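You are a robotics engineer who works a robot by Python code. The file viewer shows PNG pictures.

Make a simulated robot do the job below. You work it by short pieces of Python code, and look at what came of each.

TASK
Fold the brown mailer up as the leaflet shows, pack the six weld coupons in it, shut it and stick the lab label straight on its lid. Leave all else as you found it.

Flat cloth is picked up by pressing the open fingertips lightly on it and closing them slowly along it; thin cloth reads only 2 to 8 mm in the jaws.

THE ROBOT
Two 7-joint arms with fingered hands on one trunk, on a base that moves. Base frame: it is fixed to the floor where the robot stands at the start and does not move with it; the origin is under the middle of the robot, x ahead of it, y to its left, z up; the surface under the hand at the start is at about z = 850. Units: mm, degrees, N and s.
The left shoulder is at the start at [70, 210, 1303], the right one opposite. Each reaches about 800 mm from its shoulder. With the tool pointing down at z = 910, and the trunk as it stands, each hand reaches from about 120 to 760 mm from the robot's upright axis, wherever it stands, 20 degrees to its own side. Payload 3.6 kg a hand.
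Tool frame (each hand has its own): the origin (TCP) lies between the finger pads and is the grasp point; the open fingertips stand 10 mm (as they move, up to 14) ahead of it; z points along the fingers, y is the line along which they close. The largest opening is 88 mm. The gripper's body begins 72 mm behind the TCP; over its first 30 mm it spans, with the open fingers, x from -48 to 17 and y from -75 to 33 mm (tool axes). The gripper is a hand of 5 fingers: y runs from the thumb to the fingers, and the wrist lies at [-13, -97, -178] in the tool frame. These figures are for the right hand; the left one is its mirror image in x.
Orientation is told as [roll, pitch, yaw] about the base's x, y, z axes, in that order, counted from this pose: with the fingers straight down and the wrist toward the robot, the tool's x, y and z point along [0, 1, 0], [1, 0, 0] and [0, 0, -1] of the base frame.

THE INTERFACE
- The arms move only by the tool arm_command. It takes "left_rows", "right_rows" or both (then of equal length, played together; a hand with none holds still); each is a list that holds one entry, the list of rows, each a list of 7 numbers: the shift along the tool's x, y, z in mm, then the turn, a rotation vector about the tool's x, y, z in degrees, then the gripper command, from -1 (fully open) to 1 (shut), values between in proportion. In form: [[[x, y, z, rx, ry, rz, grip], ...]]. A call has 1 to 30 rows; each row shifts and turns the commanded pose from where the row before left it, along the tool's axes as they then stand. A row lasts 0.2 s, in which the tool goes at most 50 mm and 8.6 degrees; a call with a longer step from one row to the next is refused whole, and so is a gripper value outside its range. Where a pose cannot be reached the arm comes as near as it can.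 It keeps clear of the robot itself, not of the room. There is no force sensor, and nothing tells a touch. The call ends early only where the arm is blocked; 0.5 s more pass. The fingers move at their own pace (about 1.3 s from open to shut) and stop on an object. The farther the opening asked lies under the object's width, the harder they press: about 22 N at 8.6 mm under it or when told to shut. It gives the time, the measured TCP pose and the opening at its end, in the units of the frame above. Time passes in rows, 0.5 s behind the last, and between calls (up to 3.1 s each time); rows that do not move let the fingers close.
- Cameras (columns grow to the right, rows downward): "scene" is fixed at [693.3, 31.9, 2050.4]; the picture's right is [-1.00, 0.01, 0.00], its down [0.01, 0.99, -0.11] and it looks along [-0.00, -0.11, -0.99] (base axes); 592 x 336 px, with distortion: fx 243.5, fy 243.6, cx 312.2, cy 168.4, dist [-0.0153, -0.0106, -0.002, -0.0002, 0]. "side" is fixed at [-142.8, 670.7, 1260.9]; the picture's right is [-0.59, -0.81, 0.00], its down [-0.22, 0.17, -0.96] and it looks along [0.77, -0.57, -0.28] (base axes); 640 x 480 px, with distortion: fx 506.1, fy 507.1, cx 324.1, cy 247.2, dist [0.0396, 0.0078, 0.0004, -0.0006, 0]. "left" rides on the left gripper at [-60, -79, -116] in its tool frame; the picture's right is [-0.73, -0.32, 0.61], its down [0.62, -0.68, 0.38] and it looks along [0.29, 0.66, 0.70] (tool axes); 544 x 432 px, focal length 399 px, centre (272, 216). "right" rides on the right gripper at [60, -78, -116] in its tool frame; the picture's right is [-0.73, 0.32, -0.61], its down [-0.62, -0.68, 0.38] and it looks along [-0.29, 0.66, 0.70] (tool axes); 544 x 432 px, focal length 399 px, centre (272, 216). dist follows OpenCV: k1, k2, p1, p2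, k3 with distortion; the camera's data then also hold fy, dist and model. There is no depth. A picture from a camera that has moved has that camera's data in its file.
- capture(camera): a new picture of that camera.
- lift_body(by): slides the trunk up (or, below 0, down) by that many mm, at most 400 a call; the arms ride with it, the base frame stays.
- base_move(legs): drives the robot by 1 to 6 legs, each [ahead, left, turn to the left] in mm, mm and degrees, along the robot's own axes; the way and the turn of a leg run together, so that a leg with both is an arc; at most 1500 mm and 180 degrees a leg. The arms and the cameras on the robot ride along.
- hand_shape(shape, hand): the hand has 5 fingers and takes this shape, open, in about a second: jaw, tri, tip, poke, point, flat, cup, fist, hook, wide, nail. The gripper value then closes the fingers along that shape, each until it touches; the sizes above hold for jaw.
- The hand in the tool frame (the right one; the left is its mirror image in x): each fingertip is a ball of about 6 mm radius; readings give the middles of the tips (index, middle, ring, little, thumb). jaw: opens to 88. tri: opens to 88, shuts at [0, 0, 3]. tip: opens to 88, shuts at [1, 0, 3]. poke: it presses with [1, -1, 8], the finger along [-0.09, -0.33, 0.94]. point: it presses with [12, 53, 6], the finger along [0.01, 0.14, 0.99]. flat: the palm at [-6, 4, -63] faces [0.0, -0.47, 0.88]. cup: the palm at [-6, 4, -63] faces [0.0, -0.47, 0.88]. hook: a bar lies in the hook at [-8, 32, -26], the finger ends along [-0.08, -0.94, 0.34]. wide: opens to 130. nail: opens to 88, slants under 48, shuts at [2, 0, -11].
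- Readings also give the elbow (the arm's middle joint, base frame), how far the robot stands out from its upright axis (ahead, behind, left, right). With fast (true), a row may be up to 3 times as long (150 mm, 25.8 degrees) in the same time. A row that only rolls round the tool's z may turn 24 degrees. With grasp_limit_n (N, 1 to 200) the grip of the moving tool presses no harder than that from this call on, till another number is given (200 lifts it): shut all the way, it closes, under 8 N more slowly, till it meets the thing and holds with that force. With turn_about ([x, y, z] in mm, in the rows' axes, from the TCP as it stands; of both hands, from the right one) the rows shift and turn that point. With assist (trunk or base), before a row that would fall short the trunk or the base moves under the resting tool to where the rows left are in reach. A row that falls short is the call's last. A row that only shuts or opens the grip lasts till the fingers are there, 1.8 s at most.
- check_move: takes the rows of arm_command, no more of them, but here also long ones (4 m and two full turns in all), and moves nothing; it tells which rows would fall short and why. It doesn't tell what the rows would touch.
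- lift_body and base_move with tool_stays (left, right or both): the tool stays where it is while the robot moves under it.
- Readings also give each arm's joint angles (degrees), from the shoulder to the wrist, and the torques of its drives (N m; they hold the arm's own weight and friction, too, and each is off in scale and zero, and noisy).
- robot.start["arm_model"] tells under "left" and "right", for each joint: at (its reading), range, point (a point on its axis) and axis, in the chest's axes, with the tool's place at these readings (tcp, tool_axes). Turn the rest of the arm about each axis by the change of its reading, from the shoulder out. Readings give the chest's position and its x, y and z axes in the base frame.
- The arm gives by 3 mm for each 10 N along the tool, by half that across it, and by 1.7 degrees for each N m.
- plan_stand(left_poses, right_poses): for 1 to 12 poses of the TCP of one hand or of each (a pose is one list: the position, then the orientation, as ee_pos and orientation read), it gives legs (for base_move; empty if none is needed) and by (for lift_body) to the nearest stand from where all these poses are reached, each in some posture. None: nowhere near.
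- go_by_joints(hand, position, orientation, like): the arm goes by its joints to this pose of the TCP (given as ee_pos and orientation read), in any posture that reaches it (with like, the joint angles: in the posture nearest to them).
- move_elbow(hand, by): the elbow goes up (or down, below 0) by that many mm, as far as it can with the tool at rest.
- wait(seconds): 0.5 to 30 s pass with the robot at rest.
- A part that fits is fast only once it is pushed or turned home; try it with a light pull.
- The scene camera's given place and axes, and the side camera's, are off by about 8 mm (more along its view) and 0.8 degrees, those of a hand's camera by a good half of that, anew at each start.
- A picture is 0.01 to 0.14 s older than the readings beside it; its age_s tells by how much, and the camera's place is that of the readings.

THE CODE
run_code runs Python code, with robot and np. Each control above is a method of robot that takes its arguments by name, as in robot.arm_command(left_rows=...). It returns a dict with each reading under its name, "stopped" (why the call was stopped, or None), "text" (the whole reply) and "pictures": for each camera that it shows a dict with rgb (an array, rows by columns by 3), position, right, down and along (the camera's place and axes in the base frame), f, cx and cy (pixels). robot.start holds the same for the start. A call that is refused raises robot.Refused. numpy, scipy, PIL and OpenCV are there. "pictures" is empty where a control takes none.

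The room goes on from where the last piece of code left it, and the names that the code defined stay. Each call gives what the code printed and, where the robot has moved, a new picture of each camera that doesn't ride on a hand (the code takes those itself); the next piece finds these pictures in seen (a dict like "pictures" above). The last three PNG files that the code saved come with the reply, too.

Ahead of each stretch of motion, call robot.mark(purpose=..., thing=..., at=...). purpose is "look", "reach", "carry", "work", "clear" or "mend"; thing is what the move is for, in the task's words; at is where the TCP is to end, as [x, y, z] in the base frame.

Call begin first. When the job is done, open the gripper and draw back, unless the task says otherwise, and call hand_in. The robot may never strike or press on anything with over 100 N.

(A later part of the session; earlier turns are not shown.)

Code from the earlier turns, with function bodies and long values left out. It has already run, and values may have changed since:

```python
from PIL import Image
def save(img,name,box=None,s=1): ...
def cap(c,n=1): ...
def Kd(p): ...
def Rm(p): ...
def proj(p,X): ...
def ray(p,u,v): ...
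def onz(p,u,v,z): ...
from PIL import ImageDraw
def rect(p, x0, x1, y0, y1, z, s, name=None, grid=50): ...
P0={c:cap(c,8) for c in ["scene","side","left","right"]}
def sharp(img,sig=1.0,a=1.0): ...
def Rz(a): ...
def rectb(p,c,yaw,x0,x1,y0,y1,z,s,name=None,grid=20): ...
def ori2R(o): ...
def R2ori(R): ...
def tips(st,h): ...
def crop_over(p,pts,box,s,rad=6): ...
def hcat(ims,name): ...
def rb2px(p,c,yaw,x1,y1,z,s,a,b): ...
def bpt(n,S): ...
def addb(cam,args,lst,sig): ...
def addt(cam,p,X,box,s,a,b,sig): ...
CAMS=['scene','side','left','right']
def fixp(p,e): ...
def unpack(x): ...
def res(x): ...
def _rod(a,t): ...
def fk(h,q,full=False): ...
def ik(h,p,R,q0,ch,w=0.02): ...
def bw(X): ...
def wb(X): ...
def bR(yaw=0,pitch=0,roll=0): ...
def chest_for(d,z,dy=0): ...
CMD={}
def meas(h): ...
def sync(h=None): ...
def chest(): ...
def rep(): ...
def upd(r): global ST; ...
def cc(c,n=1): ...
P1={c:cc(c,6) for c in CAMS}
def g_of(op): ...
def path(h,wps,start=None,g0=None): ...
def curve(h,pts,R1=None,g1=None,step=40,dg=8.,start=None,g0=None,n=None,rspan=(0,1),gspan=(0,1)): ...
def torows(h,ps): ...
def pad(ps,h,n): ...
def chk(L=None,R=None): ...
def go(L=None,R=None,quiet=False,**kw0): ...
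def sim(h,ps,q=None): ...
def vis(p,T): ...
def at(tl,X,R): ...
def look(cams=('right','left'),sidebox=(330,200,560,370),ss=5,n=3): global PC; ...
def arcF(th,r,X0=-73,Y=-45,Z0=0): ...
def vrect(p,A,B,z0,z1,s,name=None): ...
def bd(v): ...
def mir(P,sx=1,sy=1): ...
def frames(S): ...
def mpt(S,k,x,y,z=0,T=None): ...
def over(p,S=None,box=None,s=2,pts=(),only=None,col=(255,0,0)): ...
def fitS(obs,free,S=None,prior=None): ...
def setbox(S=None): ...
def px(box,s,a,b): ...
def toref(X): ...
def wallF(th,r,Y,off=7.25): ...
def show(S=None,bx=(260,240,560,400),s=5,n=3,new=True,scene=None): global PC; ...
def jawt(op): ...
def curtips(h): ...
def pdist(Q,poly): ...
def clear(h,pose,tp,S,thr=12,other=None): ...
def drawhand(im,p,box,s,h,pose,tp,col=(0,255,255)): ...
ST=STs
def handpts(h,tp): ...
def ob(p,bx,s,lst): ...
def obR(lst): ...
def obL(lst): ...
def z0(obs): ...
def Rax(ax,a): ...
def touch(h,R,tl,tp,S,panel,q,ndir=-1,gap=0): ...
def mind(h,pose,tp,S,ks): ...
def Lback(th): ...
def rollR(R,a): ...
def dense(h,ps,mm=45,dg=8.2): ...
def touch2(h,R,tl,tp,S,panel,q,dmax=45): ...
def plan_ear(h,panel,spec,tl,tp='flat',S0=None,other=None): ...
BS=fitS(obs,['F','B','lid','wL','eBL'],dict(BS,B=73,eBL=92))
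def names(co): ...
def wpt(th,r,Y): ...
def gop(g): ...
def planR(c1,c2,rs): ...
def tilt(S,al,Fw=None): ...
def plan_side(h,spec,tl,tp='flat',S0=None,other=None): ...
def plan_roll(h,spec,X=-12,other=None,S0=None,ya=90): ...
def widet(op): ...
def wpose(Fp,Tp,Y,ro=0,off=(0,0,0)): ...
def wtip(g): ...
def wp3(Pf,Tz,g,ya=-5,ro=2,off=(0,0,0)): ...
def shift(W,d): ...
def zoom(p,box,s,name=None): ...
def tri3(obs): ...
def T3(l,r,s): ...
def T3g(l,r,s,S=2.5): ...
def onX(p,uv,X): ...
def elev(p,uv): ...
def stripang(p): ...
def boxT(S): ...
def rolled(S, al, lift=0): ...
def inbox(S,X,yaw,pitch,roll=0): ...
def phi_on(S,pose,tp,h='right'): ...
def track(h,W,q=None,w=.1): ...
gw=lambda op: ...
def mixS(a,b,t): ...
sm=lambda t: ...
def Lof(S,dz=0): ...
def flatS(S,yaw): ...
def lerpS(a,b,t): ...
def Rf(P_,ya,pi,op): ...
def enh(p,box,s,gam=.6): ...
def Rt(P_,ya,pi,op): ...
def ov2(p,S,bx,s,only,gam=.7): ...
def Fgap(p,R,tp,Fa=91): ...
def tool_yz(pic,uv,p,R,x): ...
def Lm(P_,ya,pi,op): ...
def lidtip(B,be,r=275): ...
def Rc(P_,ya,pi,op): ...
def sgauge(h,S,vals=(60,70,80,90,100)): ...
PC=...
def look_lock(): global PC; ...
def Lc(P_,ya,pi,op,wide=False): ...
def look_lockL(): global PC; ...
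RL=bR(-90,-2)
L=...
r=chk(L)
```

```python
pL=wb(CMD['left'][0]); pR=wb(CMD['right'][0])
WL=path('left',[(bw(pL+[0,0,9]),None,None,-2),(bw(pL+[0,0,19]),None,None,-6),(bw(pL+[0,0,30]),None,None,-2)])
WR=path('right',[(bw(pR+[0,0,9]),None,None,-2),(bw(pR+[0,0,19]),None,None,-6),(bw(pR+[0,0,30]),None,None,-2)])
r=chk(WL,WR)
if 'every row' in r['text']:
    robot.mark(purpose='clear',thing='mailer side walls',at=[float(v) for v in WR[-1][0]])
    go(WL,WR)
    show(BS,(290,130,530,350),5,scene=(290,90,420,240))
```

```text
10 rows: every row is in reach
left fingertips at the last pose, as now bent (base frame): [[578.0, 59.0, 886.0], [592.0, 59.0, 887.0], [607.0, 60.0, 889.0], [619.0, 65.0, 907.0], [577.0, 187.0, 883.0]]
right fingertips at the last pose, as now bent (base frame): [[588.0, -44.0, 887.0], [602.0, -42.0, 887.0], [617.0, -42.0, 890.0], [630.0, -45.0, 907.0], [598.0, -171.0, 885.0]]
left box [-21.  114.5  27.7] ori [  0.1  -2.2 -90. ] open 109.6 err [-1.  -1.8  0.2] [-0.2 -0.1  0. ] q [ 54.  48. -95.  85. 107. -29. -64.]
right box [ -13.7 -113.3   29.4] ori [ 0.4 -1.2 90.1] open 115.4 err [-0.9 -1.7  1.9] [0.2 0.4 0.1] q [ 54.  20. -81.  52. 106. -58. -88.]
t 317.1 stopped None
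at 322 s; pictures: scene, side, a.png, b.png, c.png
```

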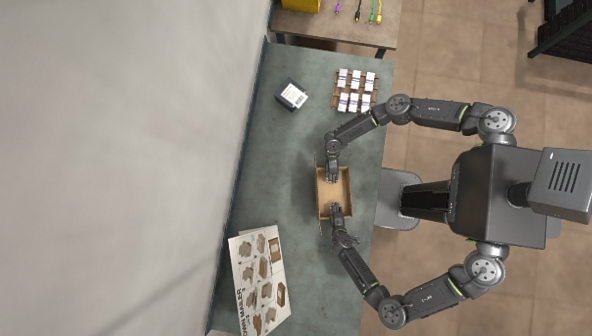

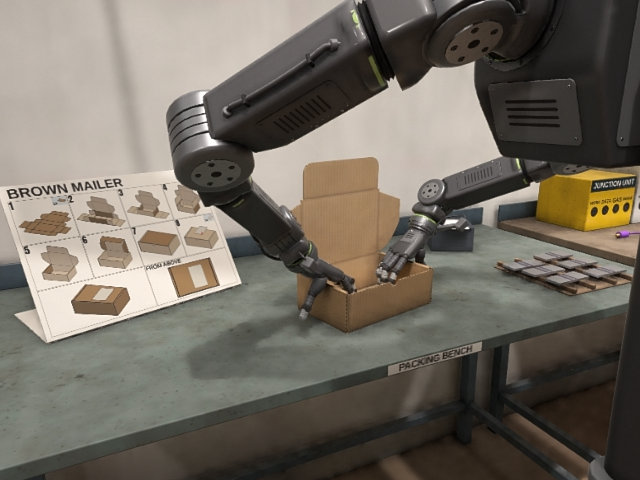

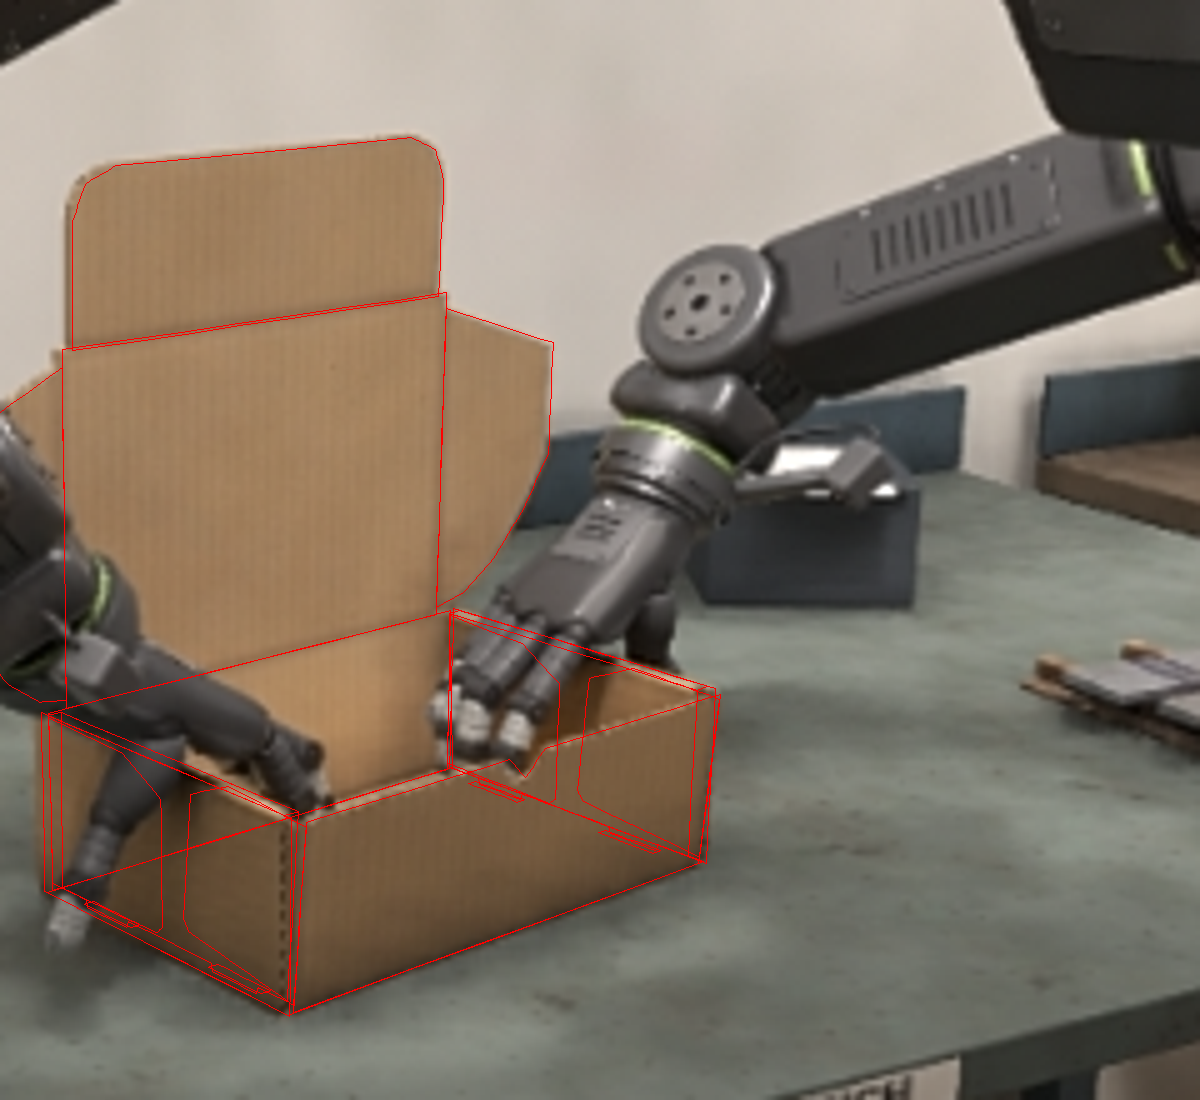

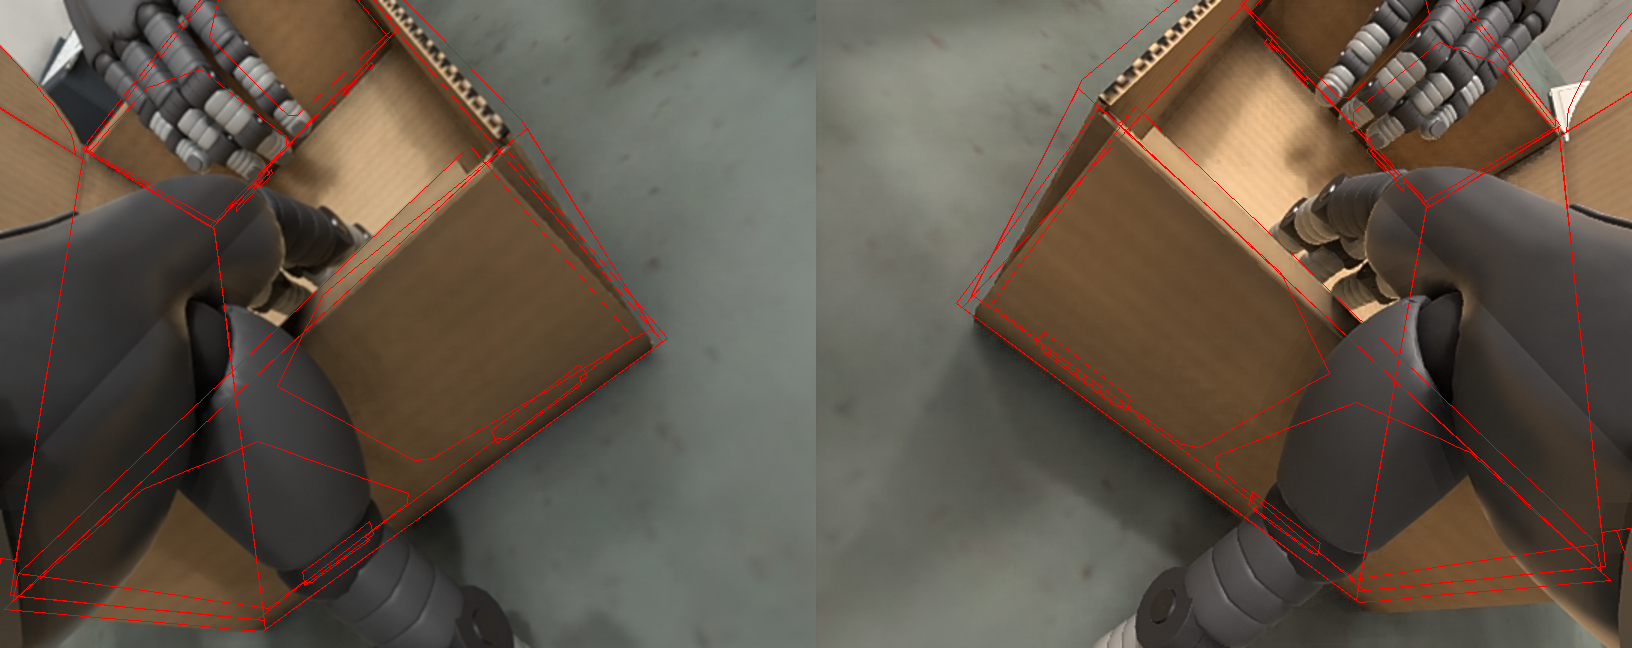

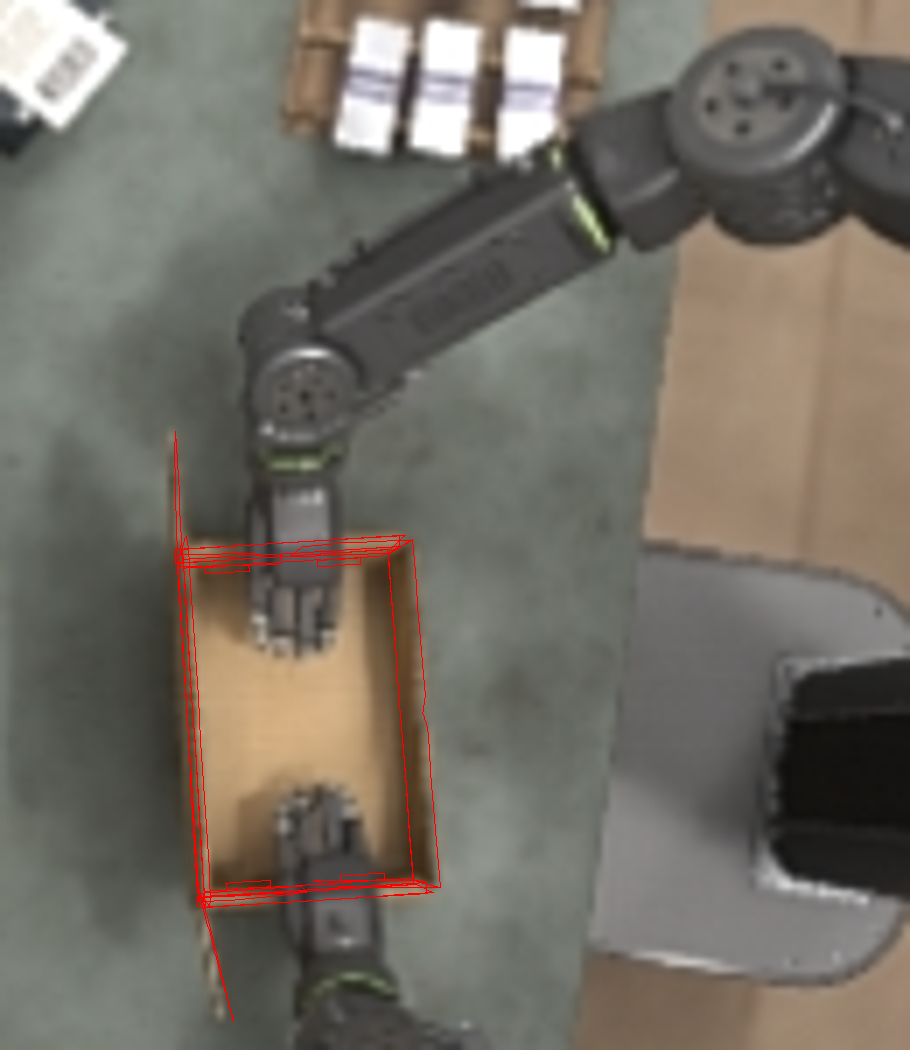

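```python
PC={c:cc(c,8) for c in CAMS}
hcat([enh(PC['left'],(140,0,360,150),4,.6),enh(PC['right'],(170,0,390,150),4,.6)],'a.png')
hcat([enh(PC['left'],(290,70,360,140),10,.7),enh(PC['right'],(180,50,250,120),10,.7)],'b.png')
sgauge('left',BS,(70,80,85,90,95,100)); sgauge('right',BS,(70,80,85,90,95,100))
zoom(PC['side'],(0,160,260,350),6,'c.png')
```

```text
70 [-15.2 -18.3] [-31.9 -11.1]
80 [-13.  -15.9] [-30.1  -9.2]
85 [-11.7 -14.5] [-29.   -8.1]
90 [-10.4 -13.1] [-27.9  -6.9]
95 [ -9.  -11.6] [-26.6  -5.6]
100 [ -7.5 -10. ] [-25.3  -4.1]
70 [ 16.  -17.7] [ 32.6 -10.4]
80 [ 14.1 -15.2] [31.2 -8.3]
85 [ 13.  -13.7] [30.3 -7.2]
90 [ 11.8 -12.2] [29.3 -5.8]
95 [ 10.6 -10.6] [28.3 -4.4]
100 [ 9.2 -9. ] [27.1 -2.9]
at 339 s; pictures: a.png, b.png, c.png
```

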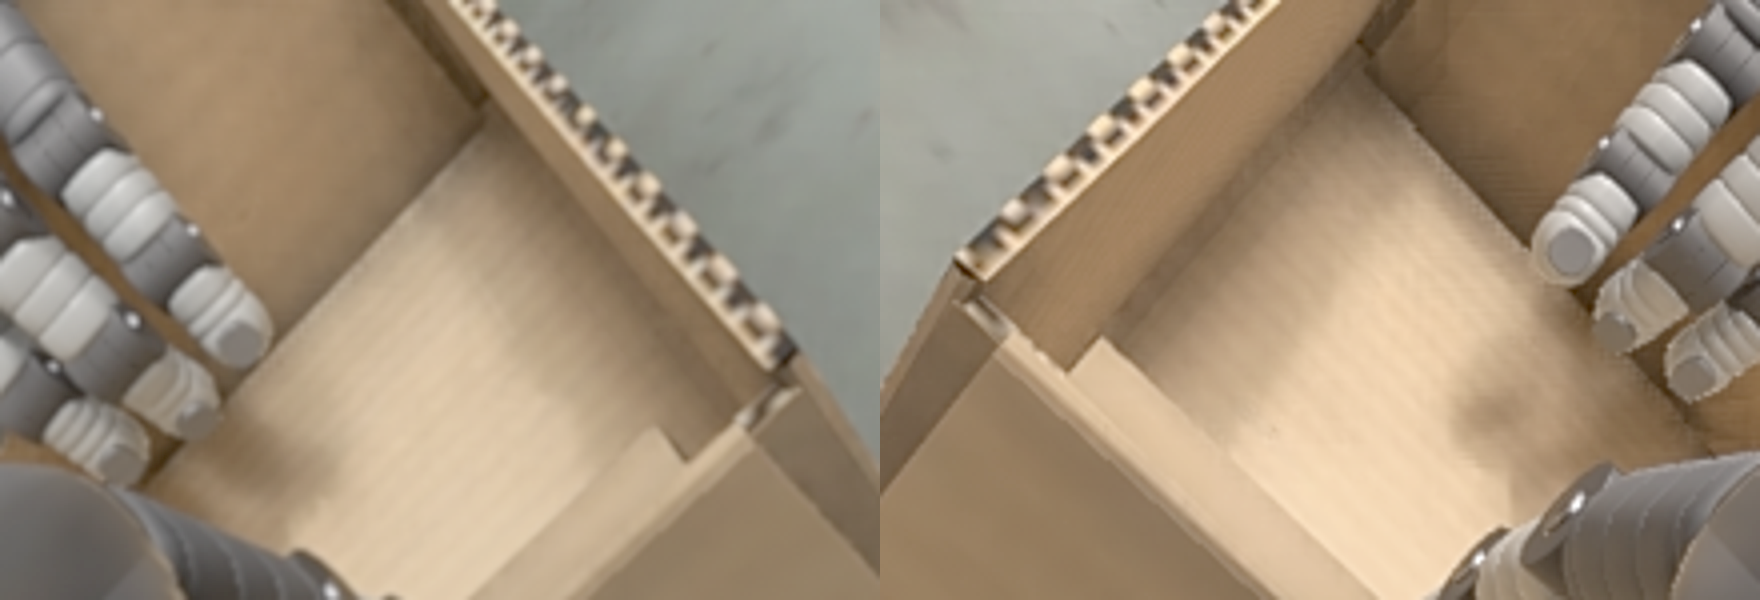

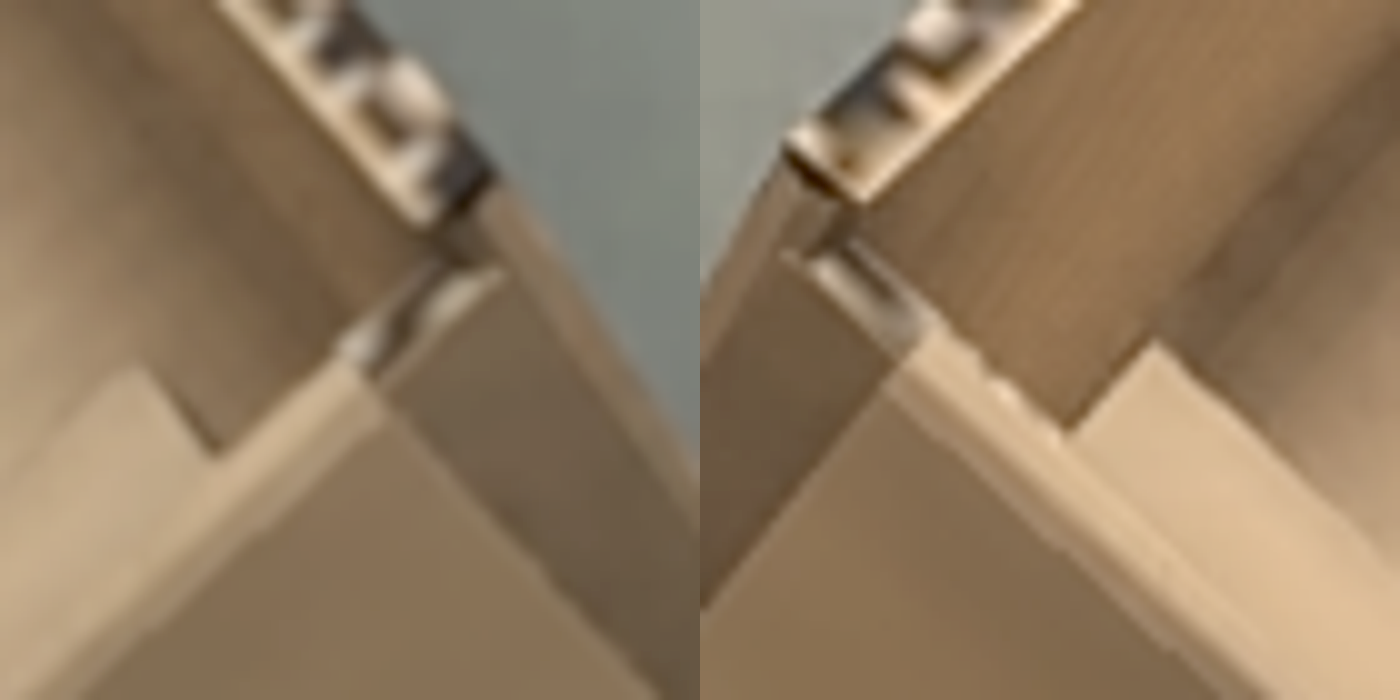

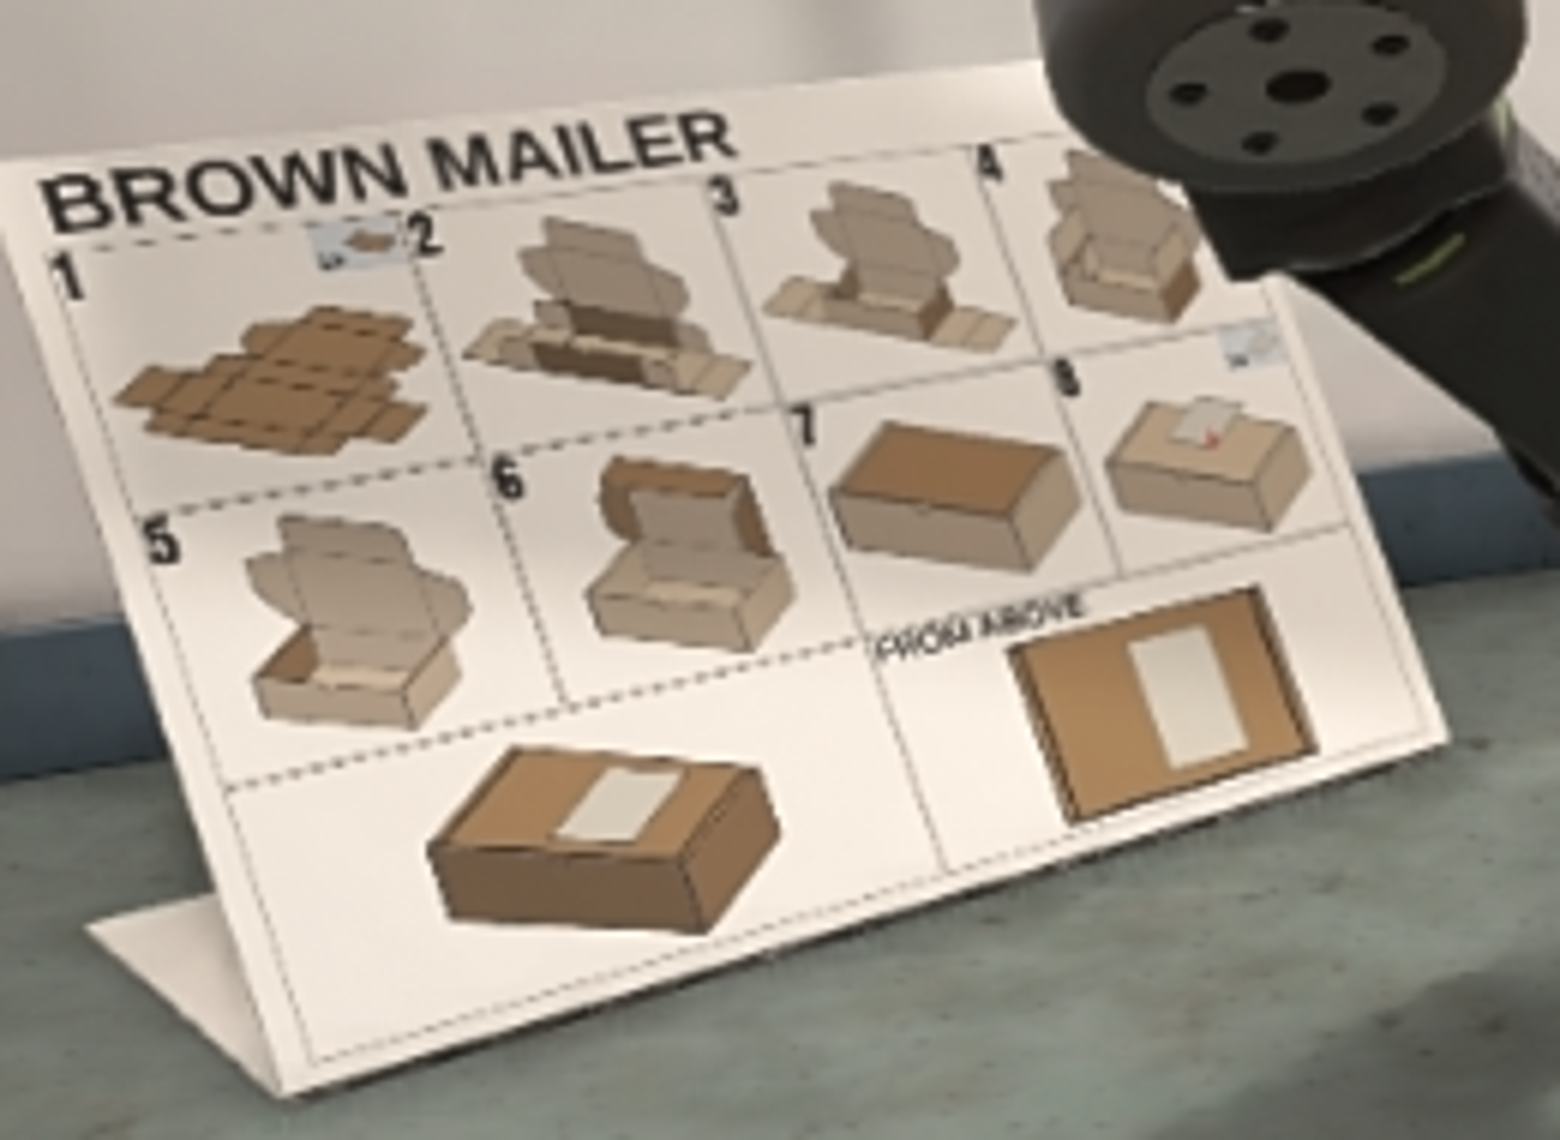

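```python
BS.update(sL=98,iL=82,sR=99,iR=81)
print({k:(P1[k]['position'],P1[k]['along']) for k in P1})
rect(PC['scene'],330,620,-660,-350,870,3.5,'a.png')
zoom(PC['side'],(480,235,640,310),10,'b.png')
hcat([Image.fromarray(P1['right']['rgb']).resize((816,648)),Image.fromarray(P0['right']['rgb']).resize((816,648))],'c.png')
```

```text
{'scene': (array([ 696.1,   32. , 2061.4]), array([ 0. , -0.1, -1. ])), 'side': (array([-142.7,  666.1, 1261.7]), array([ 0.8, -0.6, -0.3])), 'left': (array([ 582.2,  -66. , 1205.6]), array([ 0.7,  0.2, -0.7])), 'right': (array([ 359.6, -332.6, 1266.9]), array([ 0.6, -0.4, -0.7]))}
at 339 s; pictures: a.png, b.png, c.png
```

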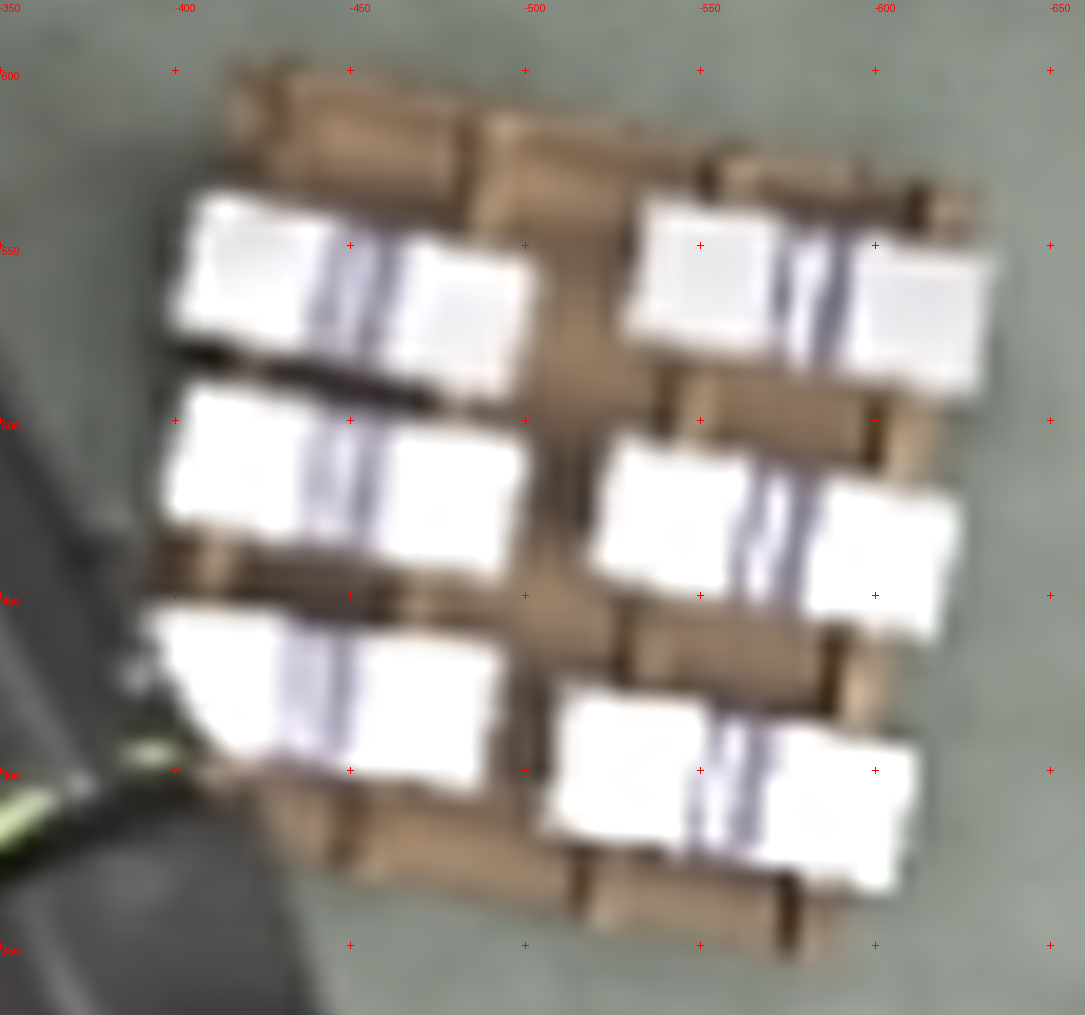

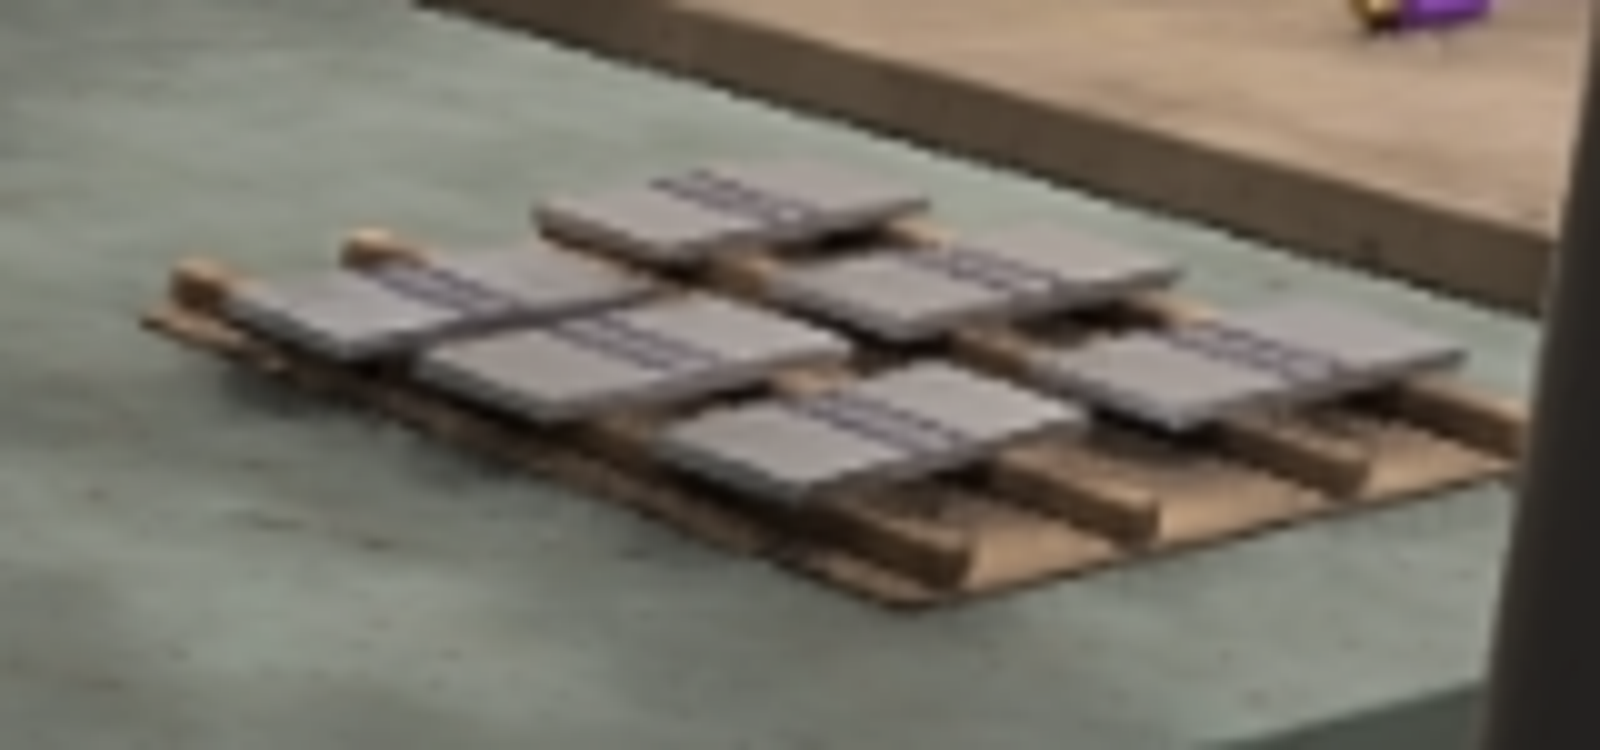

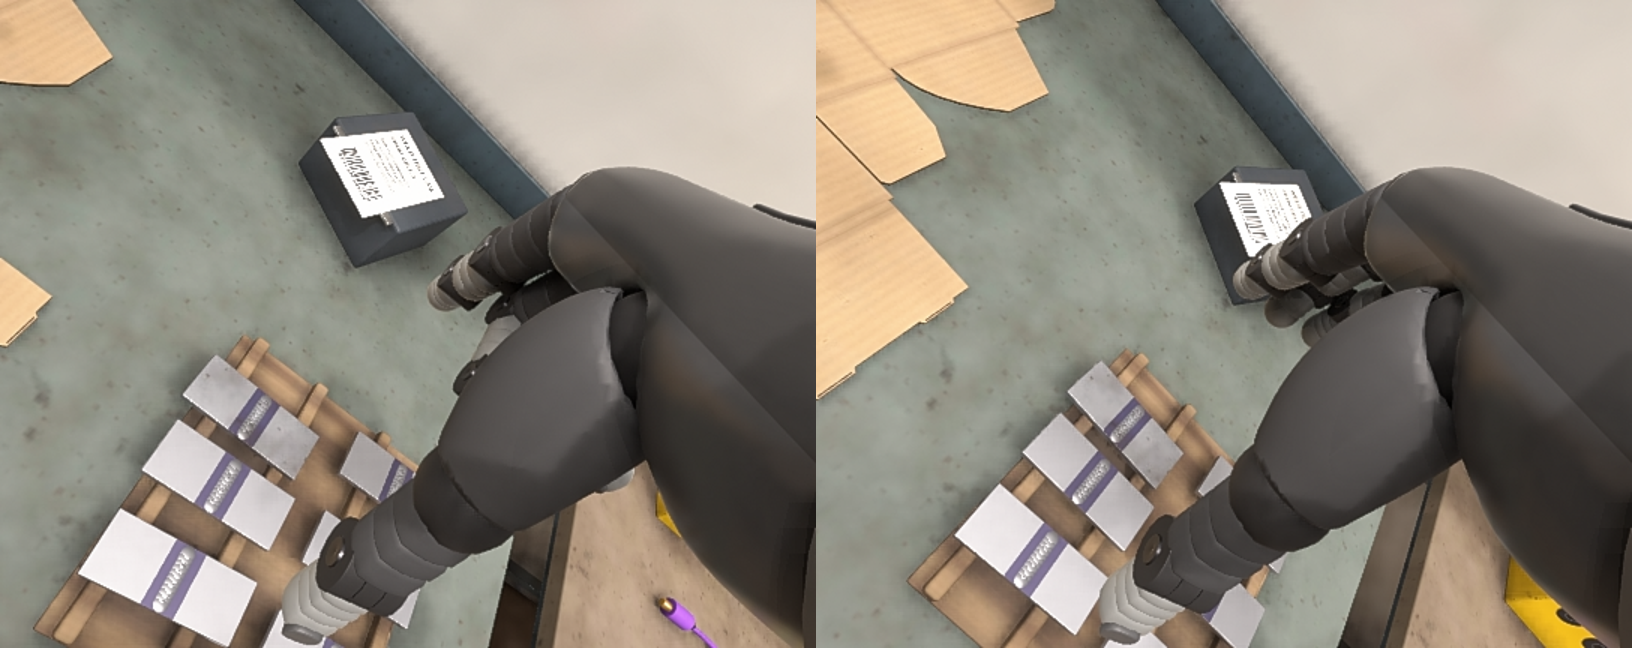

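```python
zoom(P1['right'],(20,210,320,432),5,'a.png')
hcat([rect(P1['right'],350,600,-650,-370,872,3.2),rect(P0['right'],350,600,-650,-370,872,3.2)],'b.png')
hcat([rect(PC['side'],350,600,-650,-370,872,3.2),rect(P1['scene'],350,600,-650,-370,872,3.2)],'c.png')
```

```text
at 339 s; pictures: a.png, b.png, c.png
```

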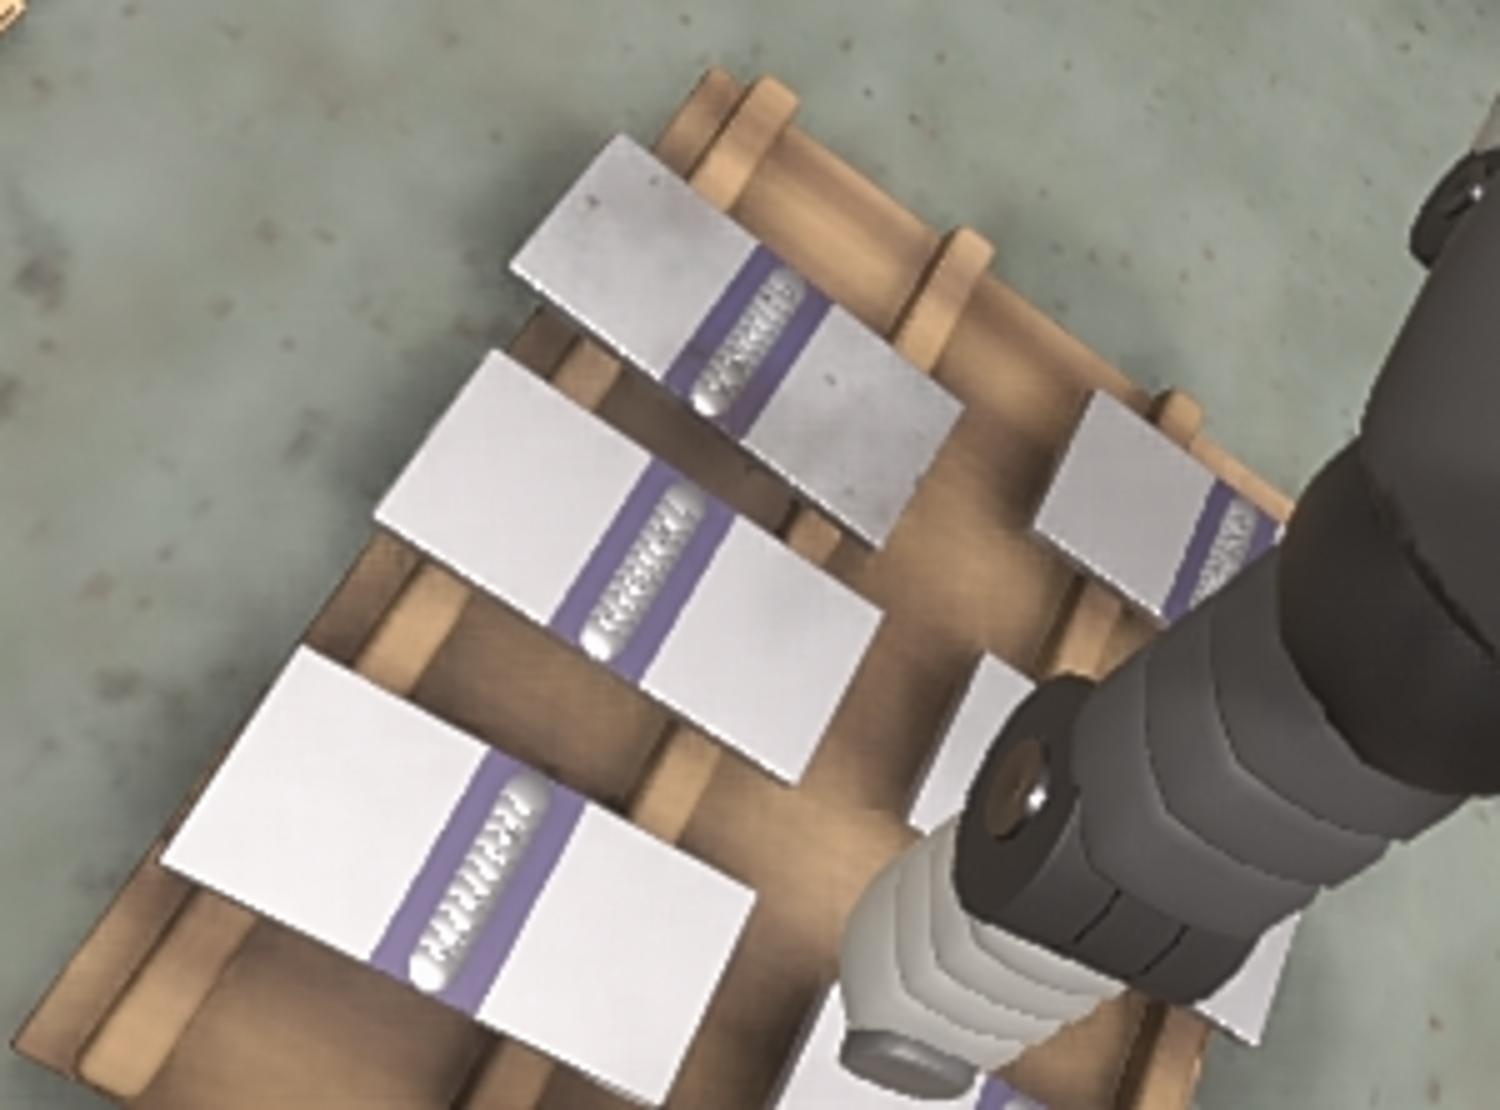

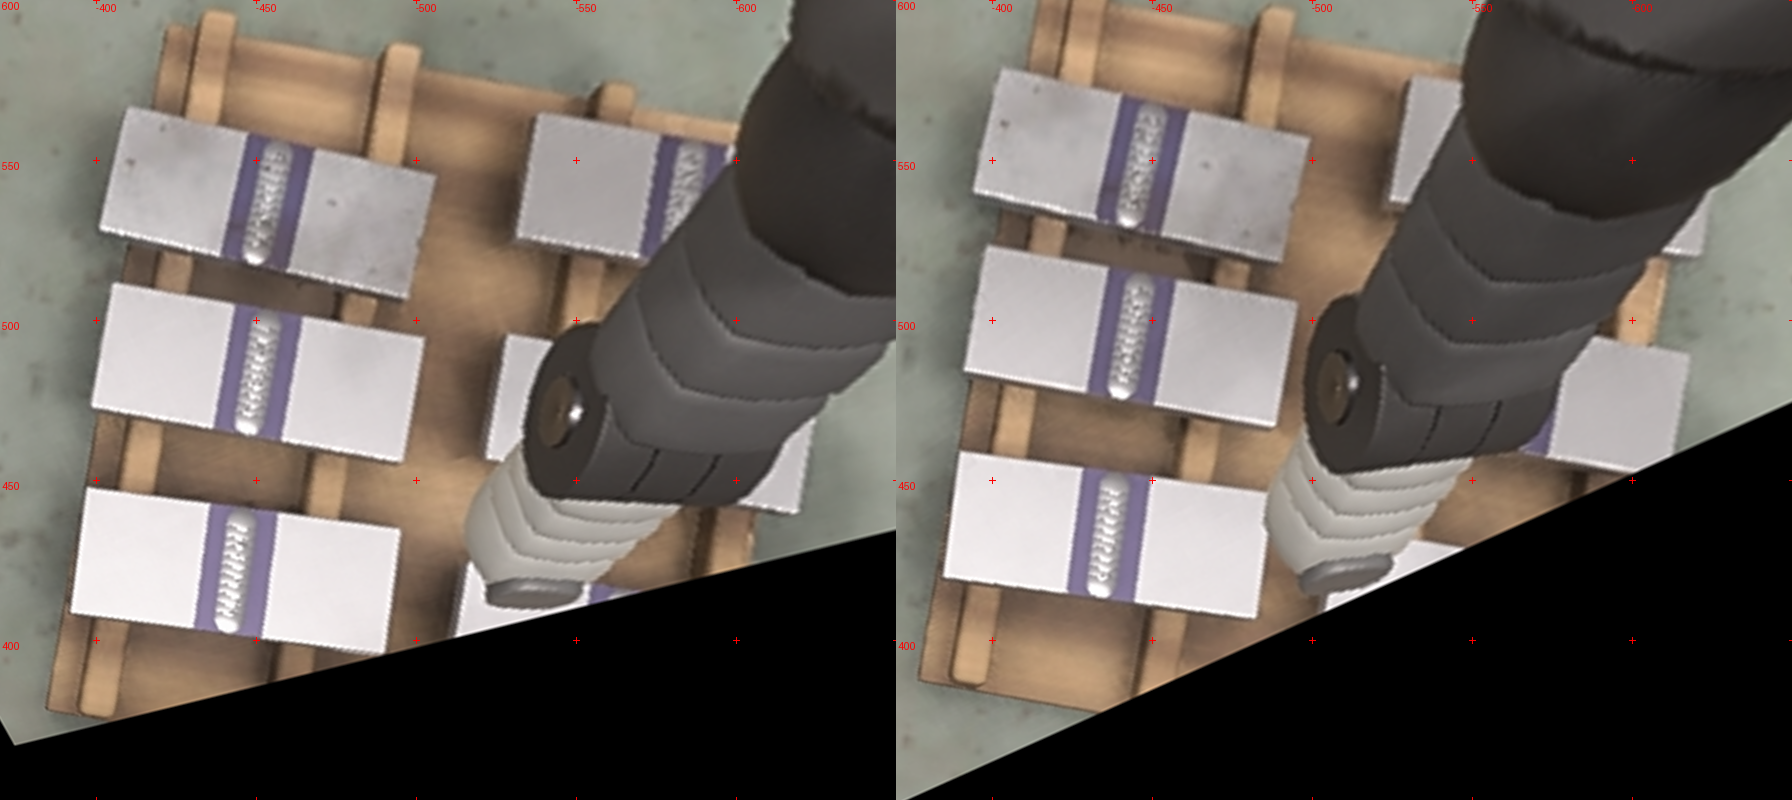

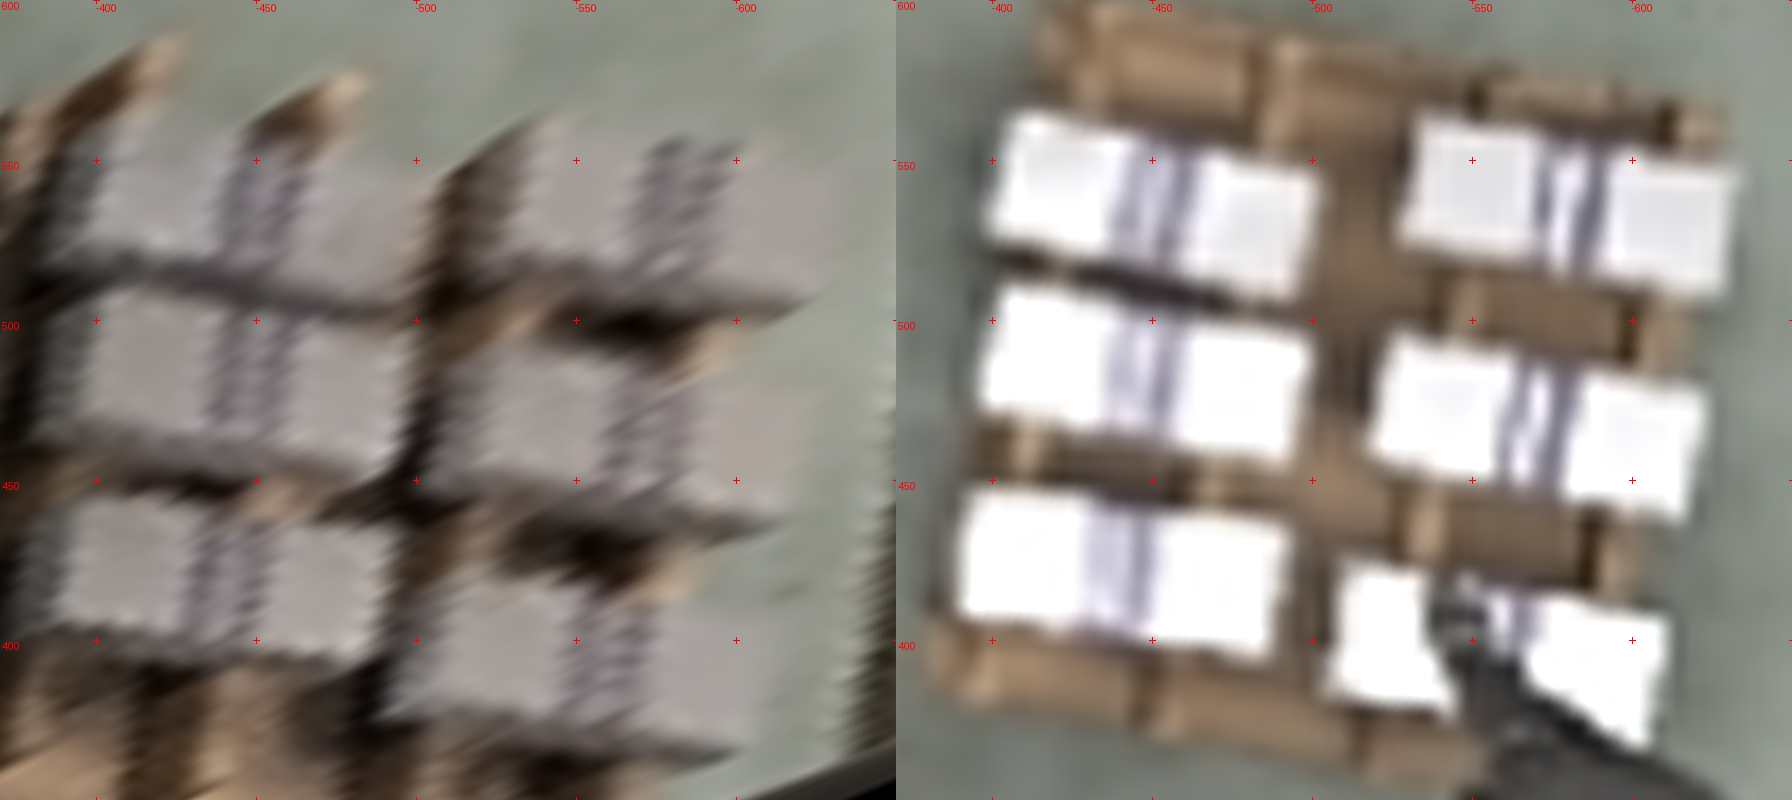

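```python
CP={'A1':[421.6,-442,-7.4],'A2':[483.7,-449,-10],'A3':[536.9,-452,-12.4],'B1':[395.4,-560,-10],'B2':[466.6,-572,-10],'B3':[535.5,-582,-8.8]}
ZT=871.5
def cpose(k,dz,along=7,across=0):
    x,y,ya=CP[k]; return np.array([x,y,ZT+dz])+Rz(ya)@np.array([across,along,0]),ori2R([0,0,ya])
def tp_of(g):
    op=(1-g)*65; return widet(op) if op>88 else jawt(op)
pL=wb(CMD['left'][0]); pR=wb(CMD['right'][0])
p1,R1=cpose('A1',55)
WR=path('right',[(bw(pR+[0,0,66]),None,None,-2)])
WR+=curve('right',[bw(pR+[-5,-15,120]),p1+[10,60,90],p1],R1,gw(50),40,start=WR[-1][:2],g0=WR[-1][2],gspan=(.2,.8))
WL=path('left',[(bw(pL+[0,0,66]),None,None,-2)])
WL+=curve('left',[bw(pL+[0,10,100]),bw((-25,215,135))],bR(-90,0),gw(80),35,start=WL[-1][:2],g0=WL[-1][2],gspan=(.3,1))
for h,W in (('right',WR),('left',WL)):
    for w in W[:8]: print(h,wb(w[0]),clear(h,w[:2],tp_of(w[2]),BS,20))
r=chk(WL,WR)
for t in track('right',WR)[::2]: print(t)
```

```text
right [ -12.8 -111.6   60.5] 
right [ -12.8 -111.6   93.5] 
right [ -23.9 -130.8  114. ] 
right [ -39.5 -155.3  124.7] 
right [ -55.8 -180.8  131.4] 
right [ -72.4 -206.7  135.7] 
right [ -89.  -232.8  138. ] 
right [-105.5 -259.   138.7] 
left [-20.  116.3  60.5] 
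left [-20.  116.3  93.5] 
left [-20.7 133.9 114.7] 
left [-22.  159.7 125.7] 
left [-23.4 187.1 131.7] 
left [-25. 215. 135.] 
15 rows: every row is in reach
left fingertips at the last pose, as now bent (base frame): [[568.0, 158.0, 991.0], [582.0, 157.0, 992.0], [597.0, 158.0, 994.0], [610.0, 162.0, 1012.0], [568.0, 285.0, 993.0]]
right fingertips at the last pose, as now bent (base frame): [[486.0, -441.0, 934.0], [485.0, -455.0, 934.0], [483.0, -470.0, 937.0], [478.0, -483.0, 954.0], [359.0, -429.0, 936.0]]
(array([ 56.,  23., -82.,  60., 106., -58., -82.]), np.float64(0.1), 23)
(array([ 60.,  34., -83.,  77., 103., -55., -66.]), np.float64(0.1), 26)
(array([ 59.,  48., -83.,  93.,  97., -46., -48.]), np.float64(0.1), 35)
(array([ 57.,  61., -83., 104.,  88., -38., -31.]), np.float64(0.1), 40)
(array([ 53.,  72., -83., 110.,  78., -31., -14.]), np.float64(0.1), 34)
(array([ 47.,  80., -82., 113.,  64., -24.,   7.]), np.float64(0.2), 31)
(array([ 40.,  85., -80., 112.,  43., -20.,  36.]), np.float64(0.4), 32)
(array([ 30.,  84., -77., 105.,  19., -20.,  69.]), np.float64(0.4), 39)
at 341 s; pictures: scene, side
```

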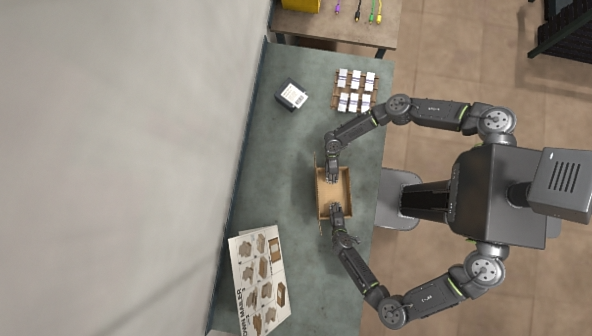

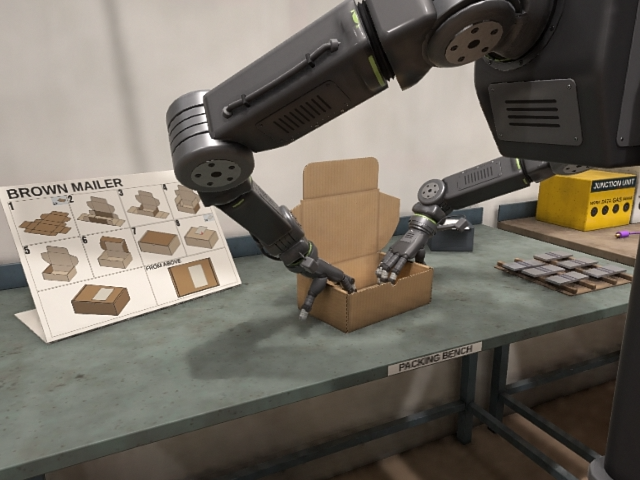

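```python
robot.mark(purpose='reach',thing='weld coupon 1',at=[float(v) for v in cpose('A1',2)[0]])
go(WL,WR)
print(np.array(ST['right_fingertips']))
def cpoly(c,z=None,L=100,W=40):
    x,y,ya=c; return np.array([[x,y,z or ZT]])+np.array([[W/2,L/2,0],[W/2,-L/2,0],[-W/2,-L/2,0],[-W/2,L/2,0]])@Rz(ya).T
def cover(p,box=None,s=2,keys_=None,tipsh=None,gam=.8):
    Hh,W=p['rgb'].shape[:2]; box=box or (0,0,W,Hh); im=enh(p,box,s,gam); d=ImageDraw.Draw(im)
    for k in keys_ or CP:
        Q=cpoly(CP[k]); uv=(proj(p,Q)+.5-box[:2])*s
        if ((Q-p['position'])@p['along']).min()>20: d.line([tuple(u) for u in uv]+[tuple(uv[0])],fill=(255,0,0))
    if tipsh:
        for X in tips(ST,tipsh):
            a,b=(proj(p,X)+.5-box[:2])*s; r=6*p['f']/((X-p['position'])@p['along'])*s; d.ellipse([a-r,b-r,a+r,b+r],outline=(0,255,0))
    return im
PC={c:cc(c,4) for c in CAMS}
cover(PC['right'],s=2.5,tipsh='right').save('a.png')
cover(PC['side'],(470,190,640,310),8,tipsh='right').save('b.png')
over(PC['left'],BS,s=2).save('c.png')
```

```text
left box [-26.1 214.  133.3] ori [  0.   -0.1 -89.9] open 79.4 err [-1.1 -1.  -1.7] [-0.1 -0.   0.1] q [ 62.  70. -93. 102. 110. -41. -64.]
right box [-202.  -438.2   77.8] ori [ 0.3  0.3 -9.3] open 50.4 err [-1.1 -3.   1.8] [0.3 0.2 0.5] q [ 32.  84. -79. 105.  21. -20.  67.]
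t 345.9 stopped None
[[  4.6  30.3   3.5]
 [ -9.4  30.6   3.2]
 [-23.1  31.9   0.3]
 [-35.7  32.9  -9.7]
 [ -0.1 -31.7   3.1]]
at 346 s; pictures: scene, side, a.png, b.png, c.png
```

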